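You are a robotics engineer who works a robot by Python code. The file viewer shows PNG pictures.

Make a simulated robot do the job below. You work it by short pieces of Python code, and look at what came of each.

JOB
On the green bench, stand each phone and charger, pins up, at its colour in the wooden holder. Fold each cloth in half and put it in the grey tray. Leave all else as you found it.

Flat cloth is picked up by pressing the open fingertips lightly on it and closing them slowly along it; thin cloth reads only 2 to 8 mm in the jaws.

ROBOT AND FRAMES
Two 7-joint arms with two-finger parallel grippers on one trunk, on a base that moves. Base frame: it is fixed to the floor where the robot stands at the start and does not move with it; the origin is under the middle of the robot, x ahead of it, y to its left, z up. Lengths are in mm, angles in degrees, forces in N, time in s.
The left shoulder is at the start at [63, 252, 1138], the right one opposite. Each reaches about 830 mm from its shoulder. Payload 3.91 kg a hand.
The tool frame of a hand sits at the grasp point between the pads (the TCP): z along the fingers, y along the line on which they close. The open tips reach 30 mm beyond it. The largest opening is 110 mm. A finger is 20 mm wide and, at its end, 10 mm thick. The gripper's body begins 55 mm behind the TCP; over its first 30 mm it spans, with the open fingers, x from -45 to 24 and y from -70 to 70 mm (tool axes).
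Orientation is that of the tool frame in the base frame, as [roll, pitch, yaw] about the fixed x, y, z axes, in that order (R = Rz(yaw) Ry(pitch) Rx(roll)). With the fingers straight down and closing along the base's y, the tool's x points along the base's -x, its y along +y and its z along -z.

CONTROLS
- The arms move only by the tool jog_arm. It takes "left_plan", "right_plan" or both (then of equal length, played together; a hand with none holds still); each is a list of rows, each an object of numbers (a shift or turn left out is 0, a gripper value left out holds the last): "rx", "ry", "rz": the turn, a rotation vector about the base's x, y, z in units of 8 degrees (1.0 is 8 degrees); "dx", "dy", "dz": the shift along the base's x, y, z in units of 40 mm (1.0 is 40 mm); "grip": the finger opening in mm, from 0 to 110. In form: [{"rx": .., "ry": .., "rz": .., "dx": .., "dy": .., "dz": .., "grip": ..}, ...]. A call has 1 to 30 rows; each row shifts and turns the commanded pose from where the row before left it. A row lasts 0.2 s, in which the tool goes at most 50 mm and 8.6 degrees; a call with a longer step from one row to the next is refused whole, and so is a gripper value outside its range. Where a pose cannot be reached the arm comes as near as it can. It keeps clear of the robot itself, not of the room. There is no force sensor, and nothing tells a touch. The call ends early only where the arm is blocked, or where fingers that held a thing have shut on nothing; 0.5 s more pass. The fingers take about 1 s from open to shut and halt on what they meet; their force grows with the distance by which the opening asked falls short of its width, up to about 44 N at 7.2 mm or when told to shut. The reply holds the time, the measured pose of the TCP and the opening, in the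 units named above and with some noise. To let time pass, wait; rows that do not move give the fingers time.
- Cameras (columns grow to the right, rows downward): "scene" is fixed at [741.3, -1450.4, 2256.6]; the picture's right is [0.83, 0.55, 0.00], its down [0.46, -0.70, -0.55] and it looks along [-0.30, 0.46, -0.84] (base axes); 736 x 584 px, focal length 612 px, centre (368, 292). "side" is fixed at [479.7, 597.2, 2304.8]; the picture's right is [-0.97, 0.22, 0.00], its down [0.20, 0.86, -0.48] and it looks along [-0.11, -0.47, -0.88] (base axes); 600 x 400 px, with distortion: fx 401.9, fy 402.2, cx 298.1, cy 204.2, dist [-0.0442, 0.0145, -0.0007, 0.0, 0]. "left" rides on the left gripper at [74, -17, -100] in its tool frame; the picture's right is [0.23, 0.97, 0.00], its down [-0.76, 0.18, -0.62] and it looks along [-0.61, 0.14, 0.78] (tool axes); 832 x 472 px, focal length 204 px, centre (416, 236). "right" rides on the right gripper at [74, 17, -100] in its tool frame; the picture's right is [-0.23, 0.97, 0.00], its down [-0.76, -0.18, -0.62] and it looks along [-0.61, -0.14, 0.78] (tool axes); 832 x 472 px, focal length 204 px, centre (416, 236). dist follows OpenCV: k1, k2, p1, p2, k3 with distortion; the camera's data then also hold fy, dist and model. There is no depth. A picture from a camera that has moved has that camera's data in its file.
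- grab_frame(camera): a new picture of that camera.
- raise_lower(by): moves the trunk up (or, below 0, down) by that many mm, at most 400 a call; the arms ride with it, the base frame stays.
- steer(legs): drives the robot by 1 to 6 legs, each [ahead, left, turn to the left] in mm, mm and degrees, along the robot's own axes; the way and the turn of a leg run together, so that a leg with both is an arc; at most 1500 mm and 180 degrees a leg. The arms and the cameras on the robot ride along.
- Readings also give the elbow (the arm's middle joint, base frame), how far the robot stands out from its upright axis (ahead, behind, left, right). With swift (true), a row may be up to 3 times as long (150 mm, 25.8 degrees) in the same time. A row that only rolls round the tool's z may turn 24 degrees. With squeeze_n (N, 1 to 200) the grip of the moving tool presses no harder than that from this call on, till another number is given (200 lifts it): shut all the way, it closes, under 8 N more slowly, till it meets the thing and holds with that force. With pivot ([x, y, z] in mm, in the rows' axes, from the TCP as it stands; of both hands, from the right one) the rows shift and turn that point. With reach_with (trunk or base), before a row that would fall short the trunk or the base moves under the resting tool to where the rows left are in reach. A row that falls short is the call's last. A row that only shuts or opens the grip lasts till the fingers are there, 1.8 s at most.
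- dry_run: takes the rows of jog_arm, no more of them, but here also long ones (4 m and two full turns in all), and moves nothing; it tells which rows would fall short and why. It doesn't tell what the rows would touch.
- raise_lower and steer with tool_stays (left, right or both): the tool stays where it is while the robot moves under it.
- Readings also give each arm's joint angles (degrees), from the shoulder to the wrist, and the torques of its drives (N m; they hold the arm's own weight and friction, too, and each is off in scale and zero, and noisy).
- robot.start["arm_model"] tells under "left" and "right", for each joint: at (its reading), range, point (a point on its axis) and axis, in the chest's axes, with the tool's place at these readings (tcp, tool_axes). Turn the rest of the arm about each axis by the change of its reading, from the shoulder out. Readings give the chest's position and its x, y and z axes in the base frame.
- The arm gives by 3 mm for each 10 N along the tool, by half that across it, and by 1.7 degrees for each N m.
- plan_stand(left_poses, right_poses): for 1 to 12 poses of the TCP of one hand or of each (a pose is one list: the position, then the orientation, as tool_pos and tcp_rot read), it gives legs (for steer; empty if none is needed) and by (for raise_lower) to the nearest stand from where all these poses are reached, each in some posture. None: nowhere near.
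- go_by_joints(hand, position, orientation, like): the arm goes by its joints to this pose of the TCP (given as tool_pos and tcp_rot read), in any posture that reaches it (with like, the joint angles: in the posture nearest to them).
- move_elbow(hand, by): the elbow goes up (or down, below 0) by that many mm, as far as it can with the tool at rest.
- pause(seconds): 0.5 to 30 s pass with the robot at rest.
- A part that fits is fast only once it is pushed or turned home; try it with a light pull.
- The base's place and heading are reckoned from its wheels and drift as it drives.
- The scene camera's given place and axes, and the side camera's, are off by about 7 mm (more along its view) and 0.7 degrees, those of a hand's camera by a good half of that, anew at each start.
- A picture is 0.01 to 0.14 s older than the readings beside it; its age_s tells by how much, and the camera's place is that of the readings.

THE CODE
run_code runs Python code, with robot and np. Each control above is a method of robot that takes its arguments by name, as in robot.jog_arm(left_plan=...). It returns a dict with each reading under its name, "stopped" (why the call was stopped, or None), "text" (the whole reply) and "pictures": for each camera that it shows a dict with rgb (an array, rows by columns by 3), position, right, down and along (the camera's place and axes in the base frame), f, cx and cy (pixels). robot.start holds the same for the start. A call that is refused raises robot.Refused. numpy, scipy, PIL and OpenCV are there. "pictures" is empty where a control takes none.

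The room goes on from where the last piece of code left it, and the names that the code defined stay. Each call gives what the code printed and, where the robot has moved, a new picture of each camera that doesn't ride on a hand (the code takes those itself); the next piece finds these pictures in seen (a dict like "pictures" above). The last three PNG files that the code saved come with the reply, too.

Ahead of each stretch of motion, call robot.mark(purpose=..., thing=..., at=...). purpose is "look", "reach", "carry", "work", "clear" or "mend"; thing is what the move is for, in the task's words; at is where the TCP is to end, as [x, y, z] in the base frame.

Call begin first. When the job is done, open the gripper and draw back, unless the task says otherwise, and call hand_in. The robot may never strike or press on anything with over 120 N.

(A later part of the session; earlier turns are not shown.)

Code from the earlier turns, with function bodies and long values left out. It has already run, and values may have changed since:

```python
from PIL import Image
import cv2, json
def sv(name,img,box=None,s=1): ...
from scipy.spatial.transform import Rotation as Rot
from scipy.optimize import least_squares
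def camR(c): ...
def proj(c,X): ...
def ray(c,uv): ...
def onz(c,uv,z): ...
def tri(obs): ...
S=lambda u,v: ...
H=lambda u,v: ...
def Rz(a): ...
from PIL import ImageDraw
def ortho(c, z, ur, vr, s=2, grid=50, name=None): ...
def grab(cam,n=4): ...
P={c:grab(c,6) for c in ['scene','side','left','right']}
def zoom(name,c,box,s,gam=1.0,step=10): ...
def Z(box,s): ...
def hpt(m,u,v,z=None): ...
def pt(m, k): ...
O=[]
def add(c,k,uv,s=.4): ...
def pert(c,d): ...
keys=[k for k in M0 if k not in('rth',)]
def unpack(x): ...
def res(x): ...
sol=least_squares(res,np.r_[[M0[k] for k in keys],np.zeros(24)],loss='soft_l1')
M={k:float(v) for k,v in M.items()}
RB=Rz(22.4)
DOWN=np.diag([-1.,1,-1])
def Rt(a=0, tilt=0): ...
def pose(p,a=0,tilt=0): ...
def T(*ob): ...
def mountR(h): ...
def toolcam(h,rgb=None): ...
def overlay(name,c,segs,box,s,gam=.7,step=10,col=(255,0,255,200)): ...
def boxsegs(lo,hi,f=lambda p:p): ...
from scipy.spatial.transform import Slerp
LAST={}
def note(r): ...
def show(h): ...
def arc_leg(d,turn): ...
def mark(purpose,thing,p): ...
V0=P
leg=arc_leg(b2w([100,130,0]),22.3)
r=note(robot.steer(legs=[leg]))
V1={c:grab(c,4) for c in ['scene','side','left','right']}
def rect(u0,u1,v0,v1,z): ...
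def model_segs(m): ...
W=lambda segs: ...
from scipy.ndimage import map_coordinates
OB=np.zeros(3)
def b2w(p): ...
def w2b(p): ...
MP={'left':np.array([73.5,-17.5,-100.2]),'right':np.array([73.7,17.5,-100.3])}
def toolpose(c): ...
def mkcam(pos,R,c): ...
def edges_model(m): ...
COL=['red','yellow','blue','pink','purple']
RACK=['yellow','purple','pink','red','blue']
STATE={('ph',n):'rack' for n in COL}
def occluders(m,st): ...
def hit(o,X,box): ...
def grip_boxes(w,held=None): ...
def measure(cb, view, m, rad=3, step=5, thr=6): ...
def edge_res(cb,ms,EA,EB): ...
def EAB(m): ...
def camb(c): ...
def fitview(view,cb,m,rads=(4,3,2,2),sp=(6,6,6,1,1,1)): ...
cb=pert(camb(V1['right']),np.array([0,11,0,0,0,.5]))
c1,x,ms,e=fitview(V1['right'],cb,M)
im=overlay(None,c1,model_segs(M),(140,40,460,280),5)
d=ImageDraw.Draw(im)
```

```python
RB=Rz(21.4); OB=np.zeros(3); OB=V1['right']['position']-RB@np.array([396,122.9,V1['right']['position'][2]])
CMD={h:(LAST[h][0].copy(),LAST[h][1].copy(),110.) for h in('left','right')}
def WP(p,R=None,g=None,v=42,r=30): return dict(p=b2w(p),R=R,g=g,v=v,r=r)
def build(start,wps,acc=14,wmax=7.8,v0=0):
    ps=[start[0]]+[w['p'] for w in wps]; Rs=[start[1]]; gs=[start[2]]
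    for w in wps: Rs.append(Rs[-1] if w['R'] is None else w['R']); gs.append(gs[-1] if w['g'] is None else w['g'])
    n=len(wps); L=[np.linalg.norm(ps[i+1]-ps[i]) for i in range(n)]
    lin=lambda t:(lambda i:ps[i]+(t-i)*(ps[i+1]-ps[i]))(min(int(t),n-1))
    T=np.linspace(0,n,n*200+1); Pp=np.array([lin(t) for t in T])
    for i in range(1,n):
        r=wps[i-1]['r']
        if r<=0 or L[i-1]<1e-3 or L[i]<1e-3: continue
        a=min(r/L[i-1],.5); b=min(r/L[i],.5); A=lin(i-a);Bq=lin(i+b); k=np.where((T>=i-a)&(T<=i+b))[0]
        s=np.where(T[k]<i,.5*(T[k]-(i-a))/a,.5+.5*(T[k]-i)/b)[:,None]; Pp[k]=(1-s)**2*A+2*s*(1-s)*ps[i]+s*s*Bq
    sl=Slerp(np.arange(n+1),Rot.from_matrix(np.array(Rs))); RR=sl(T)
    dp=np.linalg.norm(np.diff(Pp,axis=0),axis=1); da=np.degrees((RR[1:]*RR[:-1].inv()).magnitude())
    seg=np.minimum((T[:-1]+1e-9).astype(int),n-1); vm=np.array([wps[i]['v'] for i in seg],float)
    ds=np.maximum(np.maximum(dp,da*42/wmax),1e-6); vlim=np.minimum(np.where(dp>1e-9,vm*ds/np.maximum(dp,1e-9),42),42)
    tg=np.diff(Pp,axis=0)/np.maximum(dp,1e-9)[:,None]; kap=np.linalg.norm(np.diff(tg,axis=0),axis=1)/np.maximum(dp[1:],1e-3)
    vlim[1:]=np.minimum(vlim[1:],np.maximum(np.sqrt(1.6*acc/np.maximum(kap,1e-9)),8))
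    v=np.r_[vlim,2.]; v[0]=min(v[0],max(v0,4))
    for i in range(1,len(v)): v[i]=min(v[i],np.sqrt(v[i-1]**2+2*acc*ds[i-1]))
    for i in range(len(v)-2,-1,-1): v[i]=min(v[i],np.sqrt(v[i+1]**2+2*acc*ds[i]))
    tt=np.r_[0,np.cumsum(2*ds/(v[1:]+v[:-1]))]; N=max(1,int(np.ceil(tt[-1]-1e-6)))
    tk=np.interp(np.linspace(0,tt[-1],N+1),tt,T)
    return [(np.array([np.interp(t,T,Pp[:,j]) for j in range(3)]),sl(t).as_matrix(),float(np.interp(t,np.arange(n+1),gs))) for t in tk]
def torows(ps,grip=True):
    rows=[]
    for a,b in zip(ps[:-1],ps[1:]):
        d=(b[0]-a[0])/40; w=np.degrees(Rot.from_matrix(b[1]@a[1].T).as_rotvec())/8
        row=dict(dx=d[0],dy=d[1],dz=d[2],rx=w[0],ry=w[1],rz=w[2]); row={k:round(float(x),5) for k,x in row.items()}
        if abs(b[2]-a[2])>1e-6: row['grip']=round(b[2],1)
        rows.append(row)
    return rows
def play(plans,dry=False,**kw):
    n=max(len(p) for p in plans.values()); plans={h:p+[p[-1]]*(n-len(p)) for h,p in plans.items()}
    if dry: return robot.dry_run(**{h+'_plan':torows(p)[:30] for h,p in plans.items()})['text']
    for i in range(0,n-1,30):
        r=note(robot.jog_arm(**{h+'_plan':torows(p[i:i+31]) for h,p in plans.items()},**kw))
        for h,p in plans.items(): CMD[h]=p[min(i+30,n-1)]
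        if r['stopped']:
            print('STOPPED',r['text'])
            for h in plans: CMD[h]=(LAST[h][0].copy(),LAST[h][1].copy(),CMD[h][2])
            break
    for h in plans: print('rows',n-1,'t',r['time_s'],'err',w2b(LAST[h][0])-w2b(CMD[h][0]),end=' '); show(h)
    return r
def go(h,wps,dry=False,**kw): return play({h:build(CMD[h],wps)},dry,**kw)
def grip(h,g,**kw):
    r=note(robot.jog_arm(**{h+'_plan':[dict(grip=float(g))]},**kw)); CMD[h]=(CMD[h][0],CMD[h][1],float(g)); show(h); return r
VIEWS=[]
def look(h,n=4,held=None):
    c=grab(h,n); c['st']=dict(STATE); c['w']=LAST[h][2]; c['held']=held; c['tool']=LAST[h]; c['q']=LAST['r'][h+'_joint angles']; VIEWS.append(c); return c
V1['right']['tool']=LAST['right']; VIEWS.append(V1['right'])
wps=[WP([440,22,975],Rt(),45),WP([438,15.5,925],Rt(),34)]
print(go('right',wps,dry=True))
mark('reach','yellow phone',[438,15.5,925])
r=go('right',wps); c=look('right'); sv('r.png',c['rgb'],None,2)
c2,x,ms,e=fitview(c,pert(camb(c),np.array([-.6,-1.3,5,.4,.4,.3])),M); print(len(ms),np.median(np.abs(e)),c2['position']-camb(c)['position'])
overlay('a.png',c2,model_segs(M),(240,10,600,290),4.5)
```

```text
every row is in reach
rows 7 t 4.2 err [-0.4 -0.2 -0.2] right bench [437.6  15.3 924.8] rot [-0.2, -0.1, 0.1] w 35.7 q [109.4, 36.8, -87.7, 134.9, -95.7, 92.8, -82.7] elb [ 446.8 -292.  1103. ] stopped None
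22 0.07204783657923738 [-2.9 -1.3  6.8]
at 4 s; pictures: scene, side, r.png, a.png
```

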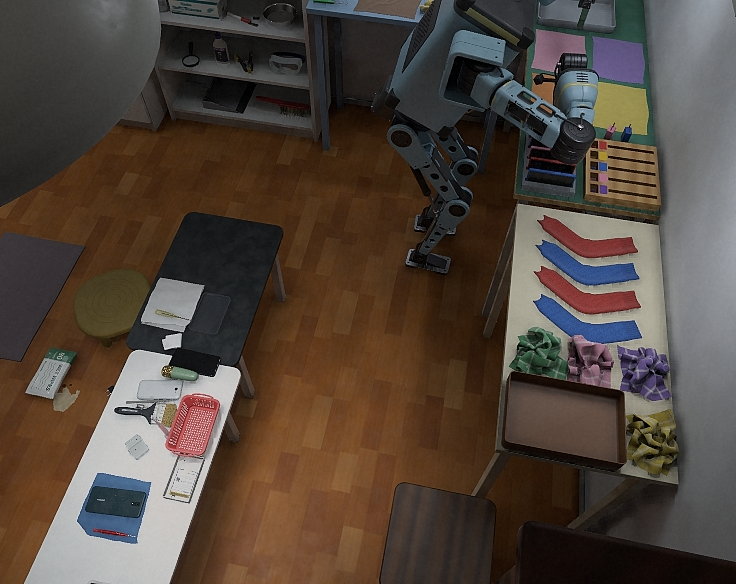

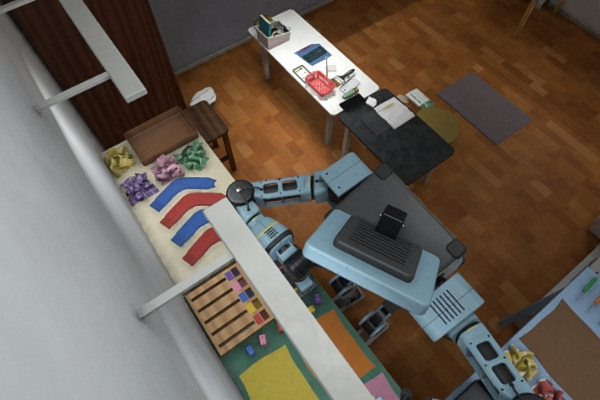

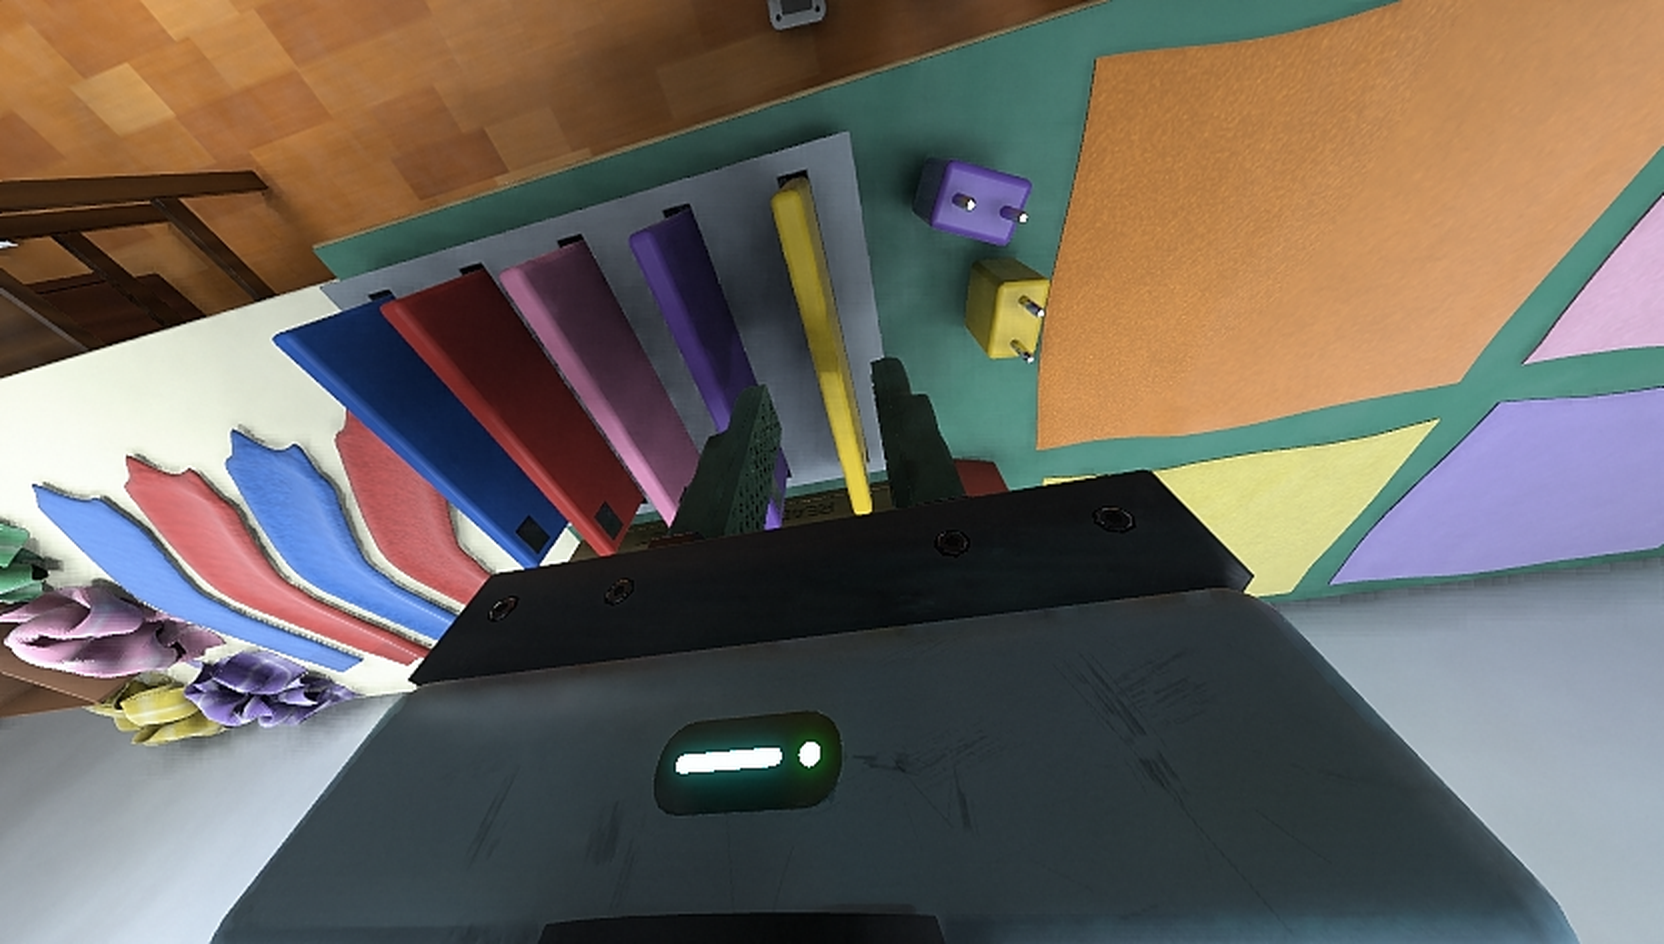

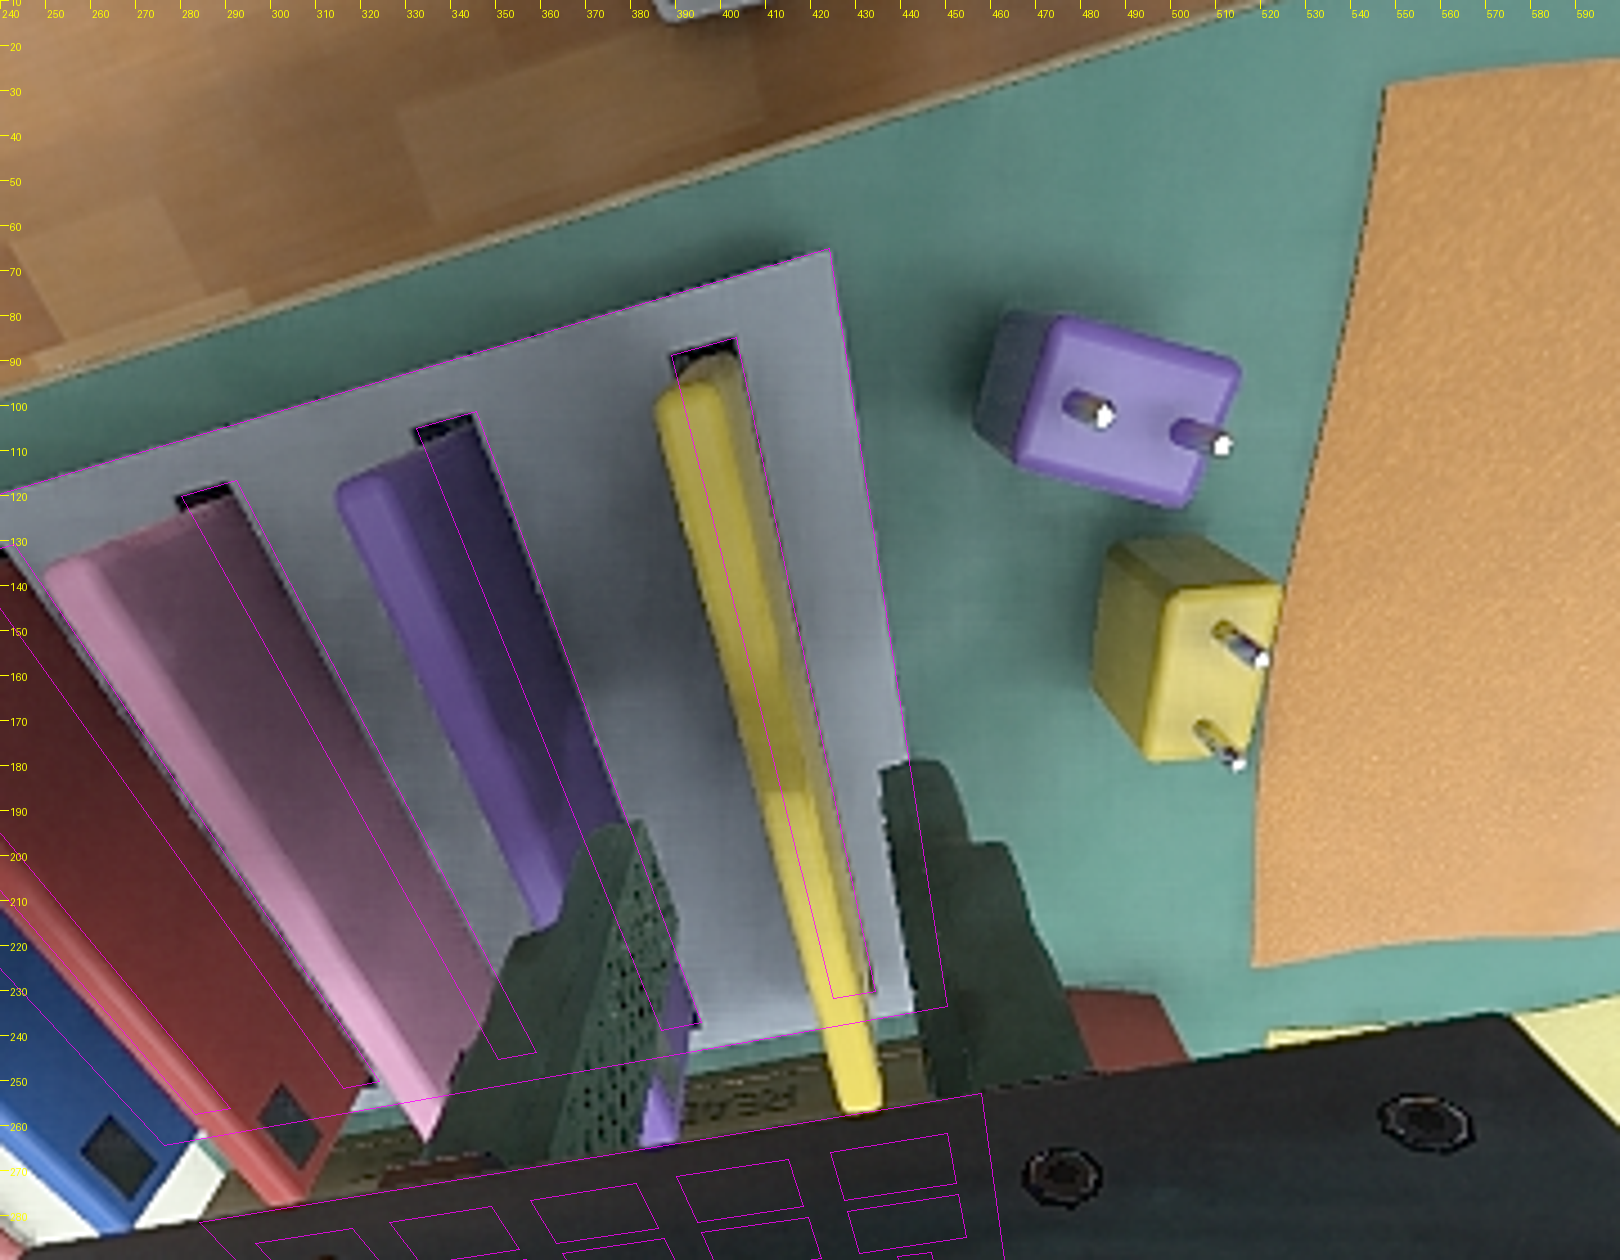

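```python
c=VIEWS[-1]; c=grab('right',6); print(c['age_s'])
VIEWS[-1]['rgb']=c['rgb']
zoom('a.png',c,(330,165,490,280),10,.55,5)
a=zoom(None,V1['right'],(255,190,355,290),8,.5,5); b=zoom(None,V1['right'],(480,155,580,255),8,.5,5)
im=Image.new('RGB',(1600,800)); im.paste(a,(0,0)); im.paste(b,(800,0)); im.save('b.png')
a=zoom(None,V0['right'],(255,190,355,290),8,.5,5); b=zoom(None,V0['right'],(480,155,580,255),8,.5,5)
im=Image.new('RGB',(1600,800)); im.paste(a,(0,0)); im.paste(b,(800,0)); im.save('c.png')
```

```text
0.121
at 4 s; pictures: a.png, b.png, c.png
```

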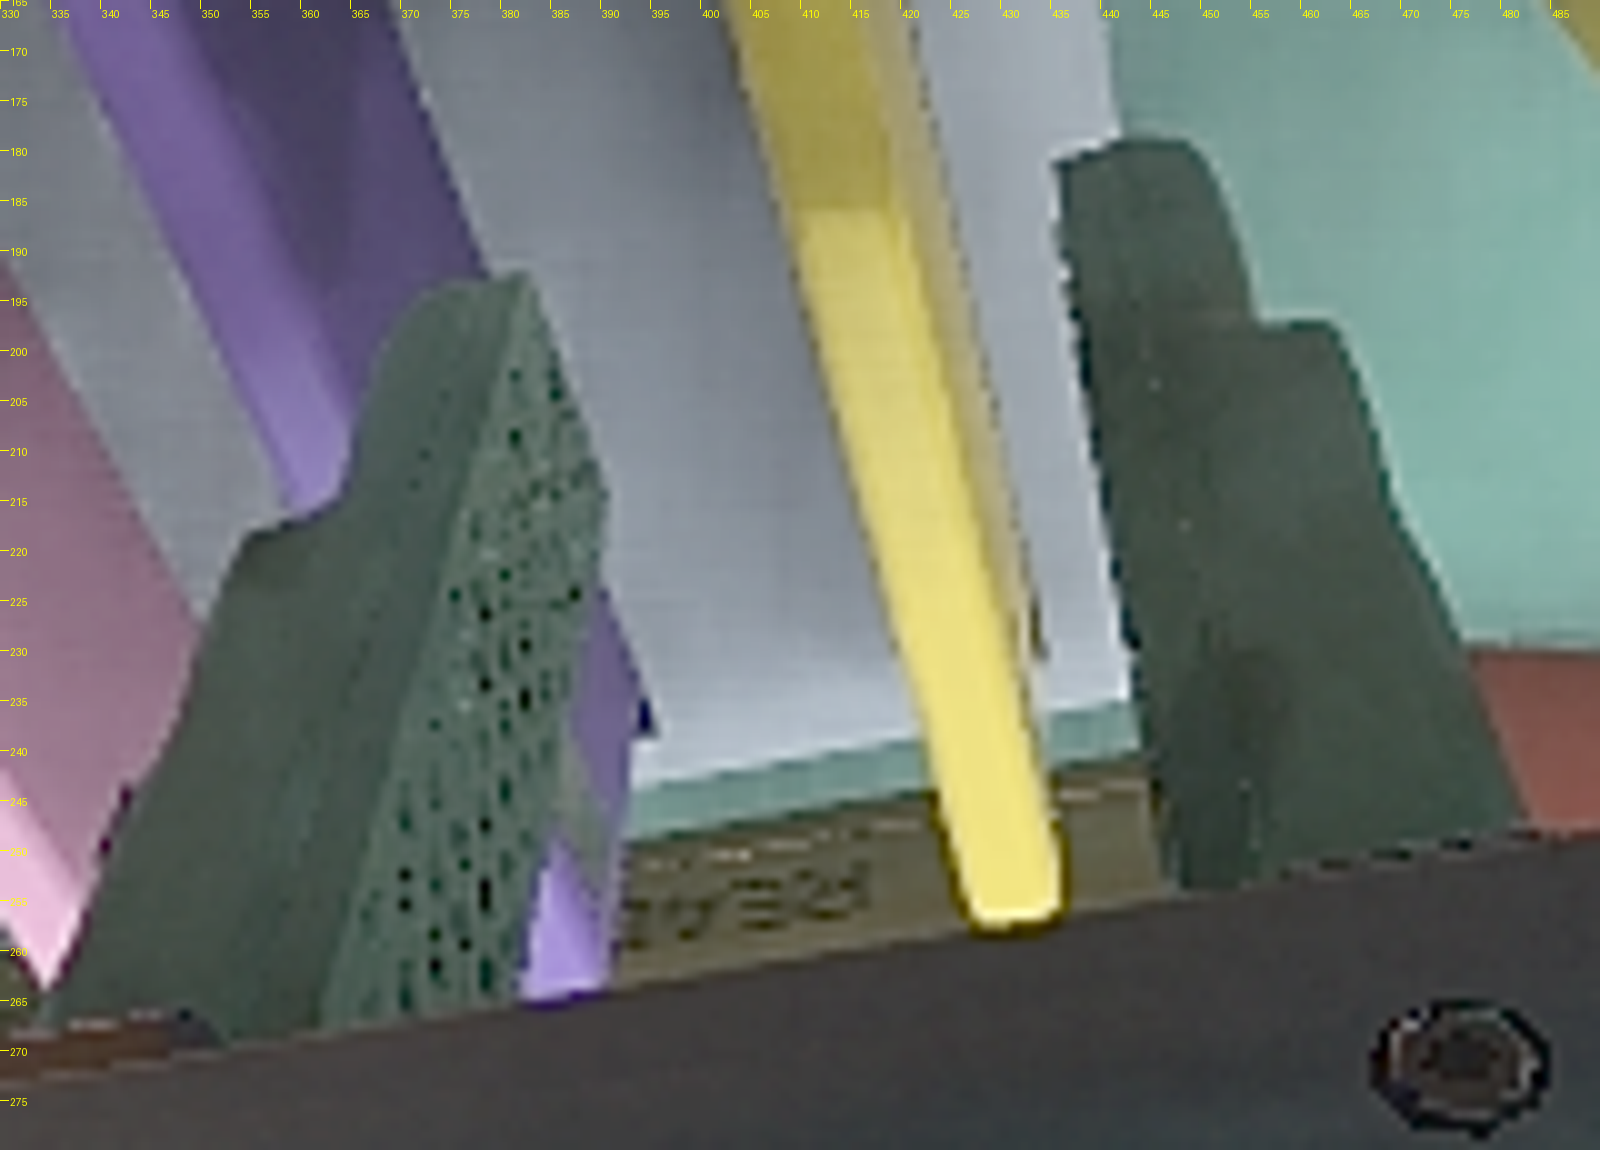

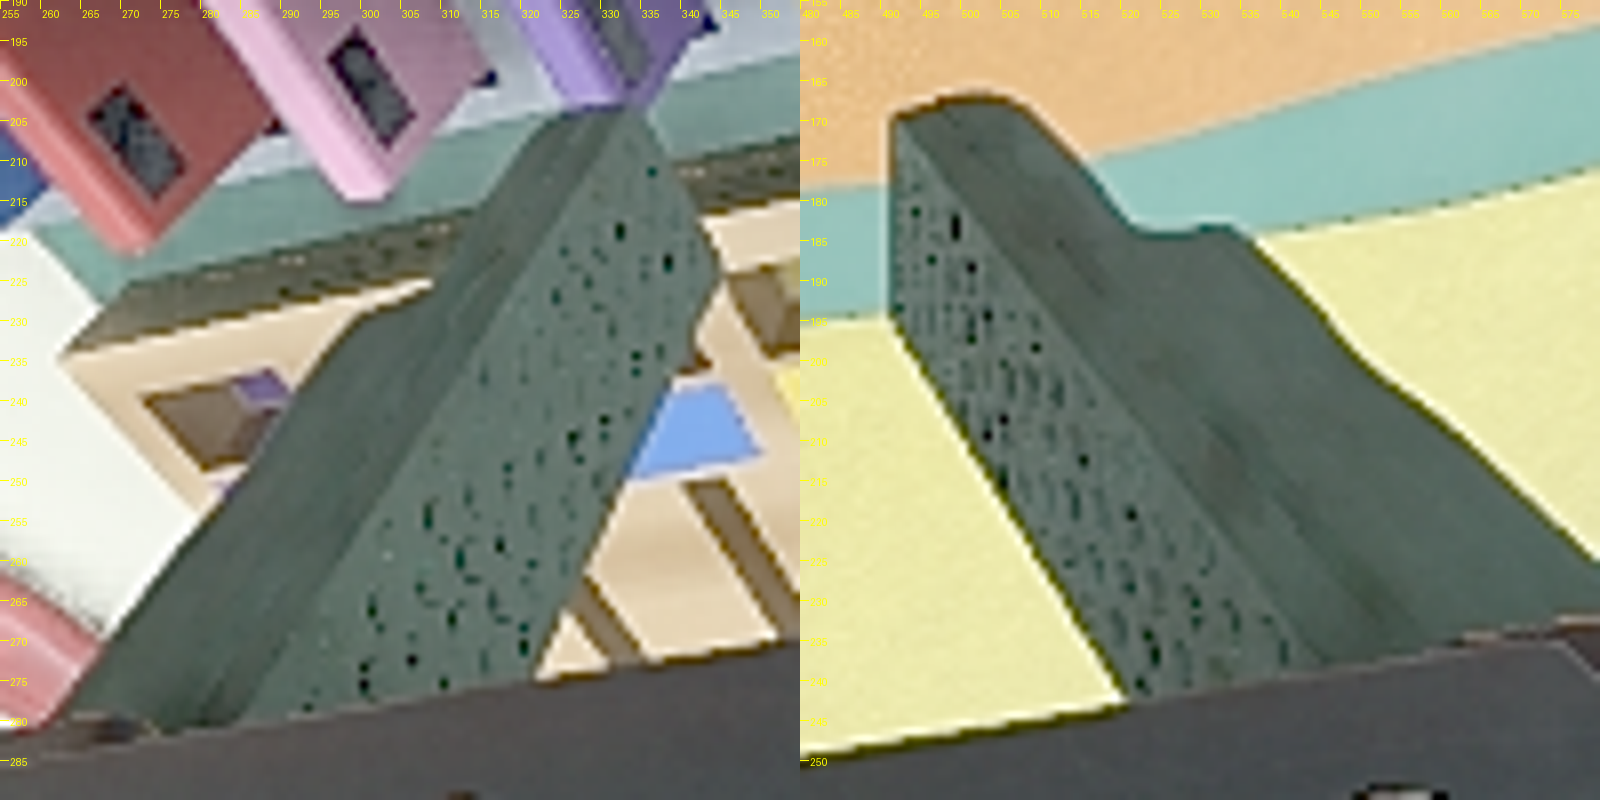

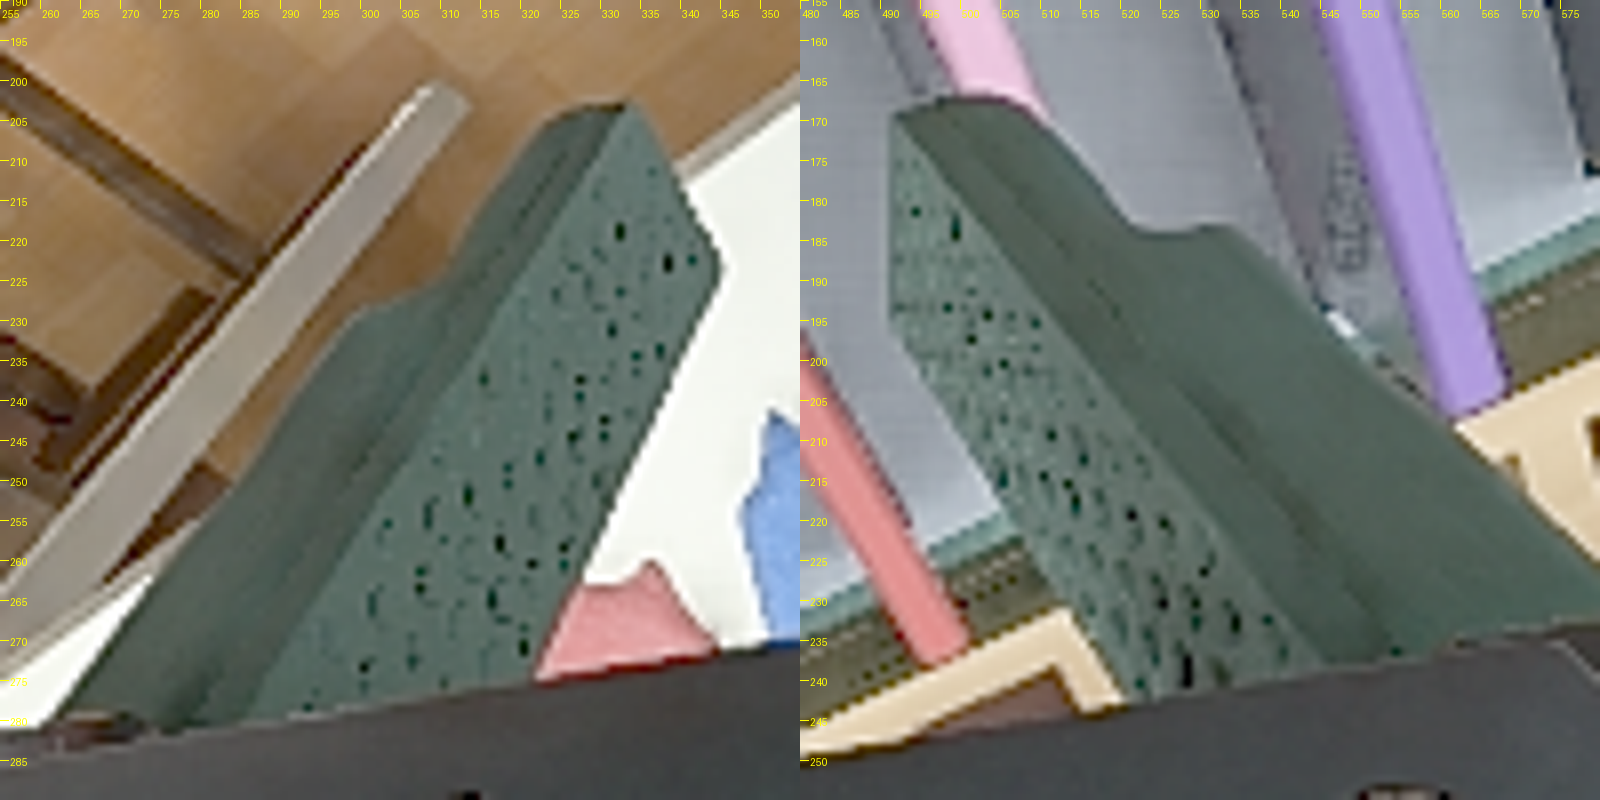

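```python
def mcam(h,d):
    c=toolcam(h); return pert(c,d)
FR=[(109.9,-1,1,(334.0,202.5)),(109.9,-1,-1,(345.5,224.0)),(109.9,1,1,(491,169.4)),(109.9,1,-1,(491,195.6)),(None,-1,1,(382.8,191.8)),(None,-1,-1,(391.1,214.3)),(None,1,1,(435.2,181))]
FE=[(109.9,-1,1,(285,280)),(109.9,-1,-1,(321.9,275)),(109.9,1,1,(545.6,237.5)),(109.9,1,-1,(521,242.9)),(None,-1,1,(362.2,267.5)),(None,-1,-1,(381.8,264.8))]
def linedist(c,a,b,uv):
    pa,pb=proj(c,np.array([a,b],float)); t=(pb-pa)/np.linalg.norm(pb-pa); return t[0]*(uv[1]-pa[1])-t[1]*(uv[0]-pa[0])
def fres(h,d,f,FR,FE):
    c=mcam(h,d); hw,off,w2=f; r=[]
    for w,sy,sx,uv in FR: r+=list((proj(c,[sx*hw,sy*((w or w2)/2+off),30])-uv)/.35)
    for w,sy,sx,uv in FE: y=sy*((w or w2)/2+off); r.append(linedist(c,[sx*hw,y,30],[sx*hw,y,-20],uv)/.35)
    return r
s=least_squares(lambda x:np.r_[fres('right',x[:6],x[6:],FR,FE),x[:6]/[4,4,4,.5,.5,.5],(x[6:]-[10,0,35.3])/[1,1,.7]],np.r_[np.zeros(6),10,0,35])
print(np.round(s.x,2).tolist(),np.round(s.fun,1)); print(np.round(np.sqrt(np.diag(np.linalg.inv(s.jac.T@s.jac))),2).tolist())
FX=s.x
```

```text
[-5.53, 0.55, -1.28, -0.16, -0.04, -0.48, 9.68, 0.88, 35.52] [ 0.4 -0.3  0.1 -1.   0.5 -0.6  0.  -0.8  0.   0.9 -0.6  1.5 -0.3  0.1  0.2 -0.7  0.2 -0.7 -0.3  1.2 -1.4  0.1 -0.3 -0.3 -0.1 -1.  -0.3  0.9  0.3]
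[0.64, 0.37, 1.19, 0.11, 0.16, 0.13, 0.12, 0.46, 0.59]
at 4 s; pictures: none, as the robot has not moved
```

```python
MOUNT={'right':FX[:6].copy(),'left':np.zeros(6)}; FP=FX[6:].copy()
def view_cam(v,st,mount,dl):
    # st: (ox,oy,theta) bench frame in told base frame; dl: true-minus-told tool pose in bench axes
    R=Rz(st[2]); p,Rw=toolpose(v); p=(p-[st[0],st[1],0])@R+dl[:3]; Rb=Rot.from_rotvec(np.radians(dl[3:])).as_matrix()@R.T@Rw
    c=mcam(v['name'],mount); return mkcam(p+Rb@c['position'],camR(c)@Rb.T,v)
def fix_cam(v,st,d):
    R=Rz(st[2]); c=pert(v,d); return mkcam((c['position']-[st[0],st[1],0])@R,camR(c)@R,v)
for v in (V0['left'],V0['right']): v['stand']=0; v['dl']=np.zeros(6)
for v in VIEWS: v['stand']=1; v['dl']=np.zeros(6)
ST=[np.array([0,0,22.4]),np.array([OB[0],OB[1],21.4])]
FIXD={'scene':sol.x[len(keys):][:6].copy(),'side':sol.x[len(keys):][6:12].copy()}
PO=[]  # manual points: (view,key,uv,sigma)
for cn,k,uv,s_ in O: PO.append((V0[cn],k,uv,s_*1.3))
A1=Z((140,40),5); A2=Z((240,10),4.5); A3=Z((330,165),10)
v1,v2=VIEWS[0],VIEWS[1]
for k,p in [(('rslot',0,0,1),(936,153)),(('rslot',0,0,-1),(889,168)),(('rslot',1,0,1),(747,215)),(('rslot',1,0,-1),(704,230)),(('rslot',2,0,1),(567,275)),(('rslot',2,0,-1),(525,289)),(('rslot',0,1,1),(1166,737)),(('rslot',1,1,1),(1025,768)),(('rslot',2,1,1),(887,801)),(('rack',0,-1),(116,381)),(('bench',),(104,318)),(('tab','o_fr'),(1521,724)),(('tab','y_nr'),(1555,790)),
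  (('pin','purple',-1,1),(1156,197)),(('pin','red',-1,1),(1369,868)),(('pin','red',1,1),(1428,869)),(('pin','pink',-1,1),(1421,1045)),(('pin','pink',1,1),(1475,1048)),(('pin','red',-1,0),(1367,838)),(('pin','red',1,0),(1426,839)),(('pin','pink',-1,0),(1419,1013)),(('pin','pink',1,0),(1471,1017))]: PO.append((v1,k,np.array(A1(*p)),.5))
for k,p in [(('rslot',0,0,1),(737,338)),(('rslot',0,0,-1),(670,356)),(('rslot',1,0,1),(474,412)),(('rslot',1,0,-1),(413,429)),(('rslot',2,0,1),(232,481)),(('rslot',2,0,-1),(174,497)),(('tab','o_fr'),(1251,968)),(('tab','y_nr'),(1267,1032)),
  (('pin','purple',-1,1),(1104,415)),(('pin','purple',1,1),(1221,443)),(('pin','purple',-1,0),(1075,403)),(('pin','purple',1,0),(1182,433)),(('pin','yellow',-1,1),(1260,658)),(('pin','yellow',1,1),(1237,762)),(('pin','yellow',-1,0),(1221,630)),(('pin','yellow',1,0),(1203,728))]: PO.append((v2,k,np.array(A2(*p)),.5))
PO+= [(v2,('rslot',0,1,1),np.array(A3(1049,660)),.5),(v2,('rslot',1,1,1),np.array(A3(660,737)),.5),(v2,('bench',),np.array(H(312,246)),.7)]
def BA(hviews,iters=2,remeasure=True):
    global M,FP
    ks=[k for k in M if k not in('th','rth','ru0','rv0')]; nk=len(ks)
    for it in range(iters):
        for v in hviews:
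            if remeasure or 'ms' not in v: v['ms']=measure(view_cam(v,ST[v['stand']],MOUNT[v['name']],v['dl']),v,M,3 if it==0 else 2)
        x0=np.r_[[M[k] for k in ks],ST[0],ST[1],MOUNT['right'],MOUNT['left'],FP,FIXD['scene'],FIXD['side'],np.concatenate([v['dl'] for v in hviews])]
        def un(x):
            m=dict(M); m.update(zip(ks,x[:nk])); y=x[nk:]
            return m,[y[0:3],y[3:6]],{'right':y[6:12],'left':y[12:18]},y[18:21],{'scene':y[21:27],'side':y[27:33]},y[33:].reshape(-1,6)
        def f(x):
            m,st,mo,fp,fd,dl=un(x); EA,EB=EAB(m); r=[]; C={}
            for v,d in zip(hviews,dl):
                cb=view_cam(v,st[v['stand']],mo[v['name']],d); C[id(v)]=cb
                r.append(edge_res(cb,v['ms'],EA,EB)/.45); r.append(d/([1.2,1.2,1.2,.15,.15,.15] if v['name']=='right' else [3,3,3,.3,.3,.3]))
            for cn in fd: C[id(V0[cn])]=fix_cam(V0[cn],st[0],fd[cn]); r.append(fd[cn]/[5,5,6,.45,.45,.45])
            for v in {id(p[0]):p[0] for p in PO}.values():
                if id(v) not in C: continue
                pp=[p for p in PO if p[0] is v]; X=np.array([pt(m,p[1]) for p in pp]); r.append(((proj(C[id(v)],X)-np.array([p[2] for p in pp]))/np.array([p[3] for p in pp])[:,None]).ravel())
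            r.append(fres('right',mo['right'],fp,FR,FE)); r.append((fp-[10,0,35.3])/[1,1,.7])
            for h in mo: r.append(mo[h]/[4,4,4,.4,.4,.4])
            r.append((x[:nk]-x0[:nk])/30)
            return np.concatenate(r)
        s=least_squares(f,x0,loss='soft_l1',x_scale='jac',max_nfev=15)
        m,st,mo,fp,fd,dl=un(s.x); M={k:float(v) for k,v in m.items()}; ST[:2]=st; MOUNT.update(mo); FP=fp; FIXD.update(fd)
        for v,d in zip(hviews,dl): v['dl']=d.copy()
    print({k:round(v,1) for k,v in M.items()}); print('ST',[np.round(a,2).tolist() for a in ST],'mount',{h:np.round(a,2).tolist() for h,a in MOUNT.items()},'FP',FP,'rms',np.sqrt(np.mean(s.fun**2)))
    for v in hviews: print(v['name'],v['stand'],w2b(toolpose(v)[0]),len(v['ms']),np.round(v['dl'],2).tolist())
    return s
MOUNT['left']=np.array([0.8,2,2,0,0,0.])
s=BA([V0['left'],V0['right']]+VIEWS)
print('sd z', {k:round(float(np.sqrt(np.linalg.inv(s.jac.T@s.jac)[i,i])),2) for i,k in enumerate([k for k in M if k not in('th','rth','ru0','rv0')]) if k in('zt','rz','hz','hp','su1')})
```

```text
{'th': 22.4, 'zt': 800.8, 'ru0': 355.8, 'ru1': 523.8, 'rv0': 40.1, 'rv1': -208.7, 'rz': 825.7, 'rsu0': 369.8, 'rsu1': 519.2, 'rsv': 15.3, 'rp': -50.0, 'rsw': 12.1, 'hu0': 556.0, 'hu1': 785.3, 'hv0': 44.7, 'hv1': -216.1, 'hz': 832.2, 'hv': 14.7, 'hp': -50.0, 'pu0': 568.9, 'pu1': 583.1, 'pw': 36.4, 'cu0': 597.9, 'cu1': 622.5, 'cw': 36.8, 'su0': 626.8, 'su1': 774.3, 'sw': 12.1, 'bu': 345.2, 'bv': -225.6, 'hth': -0.4, 'rth': 0.0, 'pinsep': 19.0, 'pinz0': 846.4, 'pinz1': 864.2, 'purple_u': 393.7, 'purple_v': 83.3, 'purple_a': -23.8, 'yellow_u': 441.9, 'yellow_v': 99.5, 'yellow_a': -97.4, 'red_u': 562.2, 'red_v': 86.7, 'red_a': -15.8, 'pink_u': 638.2, 'pink_v': 87.0, 'pink_a': -19.9, 'blue_u': 692.3, 'blue_v': 91.5, 'blue_a':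 -0.8, 'o_fr_u': 553.4, 'o_fr_v': 133.0, 'y_nr_u': 581.1, 'y_nr_v': 140.3, 'o_fl_u': 562.7, 'o_fl_v': 384.1, 'y_nl_u': 591.2, 'y_nl_v': 389.2, 'u_nr_u': 587.1, 'u_nr_v': 418.6, 'y_fr_u': 771.4, 'y_fr_v': 131.4, 'u_fr_u': 774.8, 'u_fr_v': 410.2, 'u_fl_u': 785.1, 'u_fl_v': 655.6, 'p_fr_u': 557.3, 'p_fr_v': 413.3}
ST [[-1.51, -3.61, 22.84], [-1.43, -2.25, 21.69]] mount {'right': [-5.41, 0.16, -1.93, -0.29, 0.05, -0.62], 'left': [-2.54, 3.91, -0.42, 0.06, 0.38, 0.32]} FP [ 9.7  1.  35.4] rms 1.3569607658352398
left 0 [ 502.   205.9 1003.3] 20 [2.12, 1.03, 0.22, 0.01, 0.25, -0.19]
right 0 [ 334.5 -161.  1028.8] 34 [-0.32, -0.07, -1.03, 0.34, 0.08, 0.19]
right 1 [ 469.5  103.7 1028.6] 57 [-0.23, 0.1, 0.35, -0.07, -0.04, -0.13]
right 1 [437.5  15.6 924.9] 10 [0.23, -0.1, 0.6, 0.07, -0.02, 0.11]
sd z {'zt': 2.2, 'rz': 1.97, 'hz': 1.93, 'hp': 0.24, 'su1': 1.67}
at 4 s; pictures: none, as the robot has not moved
```

```python
M={k:float(v) for k,v in zip(keys,sol.x[:len(keys)])}; M['rth']=0.
HV=[V0['left'],V0['right']]+VIEWS
for v in HV: v['dl']=np.zeros(6); v['ms']=np.zeros((0,6))
PO+=[(v1,k,np.array(A1(*p)),.5) for k,p in [(('rack',0,1),(995,82)),(('rack',1,1),(1230,745)),(('hold',0,1),(1274,832)),(('hold',0,-1),(612,972))]]
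PO+=[(v2,('rack',0,1),np.array(A2(830,249)),.4)]
s=BA(HV,1,False); s=BA(HV,2)
overlay('a.png',view_cam(v2,ST[1],MOUNT['right'],v2['dl']),model_segs(M),(240,10,600,290),4.5)
overlay('b.png',view_cam(v1,ST[1],MOUNT['right'],v1['dl']),model_segs(M),(140,40,460,280),5)
```

```text
{'th': 22.4, 'zt': 800.1, 'ru0': 355.8, 'ru1': 521.4, 'rv0': 40.1, 'rv1': -209.2, 'rz': 826.8, 'rsu0': 364.0, 'rsu1': 513.5, 'rsv': 15.5, 'rp': -50.1, 'rsw': 12.2, 'hu0': 552.4, 'hu1': 781.3, 'hv0': 45.0, 'hv1': -213.6, 'hz': 832.0, 'hv': 15.1, 'hp': -49.9, 'pu0': 567.0, 'pu1': 589.8, 'pw': 36.4, 'cu0': 595.2, 'cu1': 617.8, 'cw': 36.8, 'su0': 622.8, 'su1': 770.3, 'sw': 11.7, 'bu': 339.7, 'bv': -226.5, 'hth': -0.2, 'pinsep': 19.1, 'pinz0': 846.6, 'pinz1': 864.5, 'purple_u': 388.4, 'purple_v': 83.7, 'purple_a': -24.2, 'yellow_u': 436.6, 'yellow_v': 99.8, 'yellow_a': -97.5, 'red_u': 556.4, 'red_v': 87.1, 'red_a': -15.5, 'pink_u': 632.7, 'pink_v': 87.5, 'pink_a': -19.7, 'blue_u': 687.9, 'blue_v': 91.8, 'blue_a': -0.7, 'o_fr_u': 548.4, 'o_fr_v': 133.5, 'y_nr_u': 576.2, 'y_nr_v': 140.8, 'o_fl_u': 554.4, 'o_fl_v': 382.0, 'y_nl_u': 582.9, 'y_nl_v': 387.7, 'u_nr_u': 578.4, 'u_nr_v': 416.7, 'y_fr_u': 767.3, 'y_fr_v': 132.8, 'u_fr_u': 767.8, 'u_fr_v': 412.3, 'u_fl_u': 775.0, 'u_fl_v': 657.6, 'p_fr_u': 548.6, 'p_fr_v': 410.8, 'rth': 0.0}
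ST [[1.88, -1.91, 22.74], [2.66, -0.45, 21.67]] mount {'right': [-4.96, 0.22, -3.05, -0.32, 0.1, -0.61], 'left': [-0.65, 2.3, 1.88, 0.02, -0.1, -0.03]} FP [ 9.8  1.4 35. ] rms 0.42759470588275184
left 0 [ 502.   205.9 1003.3] 0 [-0.57, 0.19, -1.4, -0.06, -0.15, 0.04]
right 0 [ 334.5 -161.  1028.8] 0 [-3.15, -0.07, 0.18, 0.05, 0.0, -0.01]
right 1 [ 469.5  103.7 1028.6] 0 [-0.93, -0.22, -0.14, 0.03, 0.01, 0.0]
right 1 [437.5  15.6 924.9] 0 [-0.31, -0.24, 0.44, 0.09, 0.01, 0.06]
{'th': 22.4, 'zt': 799.2, 'ru0': 355.8, 'ru1': 521.7, 'rv0': 40.1, 'rv1': -209.8, 'rz': 825.6, 'rsu0': 363.8, 'rsu1': 513.4, 'rsv': 15.4, 'rp': -50.1, 'rsw': 12.1, 'hu0': 552.2, 'hu1': 781.5, 'hv0': 45.3, 'hv1': -214.3, 'hz': 831.2, 'hv': 15.2, 'hp': -50.0, 'pu0': 566.8, 'pu1': 591.4, 'pw': 36.7, 'cu0': 593.2, 'cu1': 619.2, 'cw': 37.0, 'su0': 622.9, 'su1': 770.5, 'sw': 12.2, 'bu': 339.7, 'bv': -226.7, 'hth': 0.0, 'pinsep': 19.0, 'pinz0': 846.0, 'pinz1': 863.8, 'purple_u': 388.1, 'purple_v': 83.6, 'purple_a': -24.2, 'yellow_u': 436.3, 'yellow_v': 99.6, 'yellow_a': -97.5, 'red_u': 556.0, 'red_v': 86.8, 'red_a': -15.5, 'pink_u': 632.4, 'pink_v': 87.2, 'pink_a': -19.6, 'blue_u': 687.7, 'blue_v': 91.6, 'blue_a': -0.5, 'o_fr_u': 548.2, 'o_fr_v': 133.2, 'y_nr_u': 576.0, 'y_nr_v': 140.6, 'o_fl_u': 553.3, 'o_fl_v': 381.1, 'y_nl_u': 581.8, 'y_nl_v': 386.8, 'u_nr_u': 577.2, 'u_nr_v': 415.7, 'y_fr_u': 767.1, 'y_fr_v': 132.8, 'u_fr_u': 766.8, 'u_fr_v': 412.1, 'u_fl_u': 773.0, 'u_fl_v': 656.7, 'p_fr_u': 547.4, 'p_fr_v': 409.7, 'rth': 0.0}
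ST [[5.28, -0.04, 22.65], [3.45, 0.92, 21.58]] mount {'right': [-5.31, 0.32, -2.14, -0.29, 0.05, -0.53], 'left': [-1.77, 1.93, 3.34, 0.03, -0.33, -0.07]} FP [ 9.8  1.1 35.3] rms 0.45523338503658206
left 0 [ 502.   205.9 1003.3] 17 [1.33, 0.56, -1.64, -0.09, -0.14, 0.03]
right 0 [ 334.5 -161.  1028.8] 35 [-0.41, 0.03, 0.28, 0.07, -0.02, -0.03]
right 1 [ 469.5  103.7 1028.6] 79 [-0.31, -0.16, -0.27, 0.06, -0.0, -0.03]
right 1 [437.5  15.6 924.9] 22 [0.31, 0.16, 0.29, 0.09, 0.03, 0.02]
at 4 s; pictures: a.png, b.png
```

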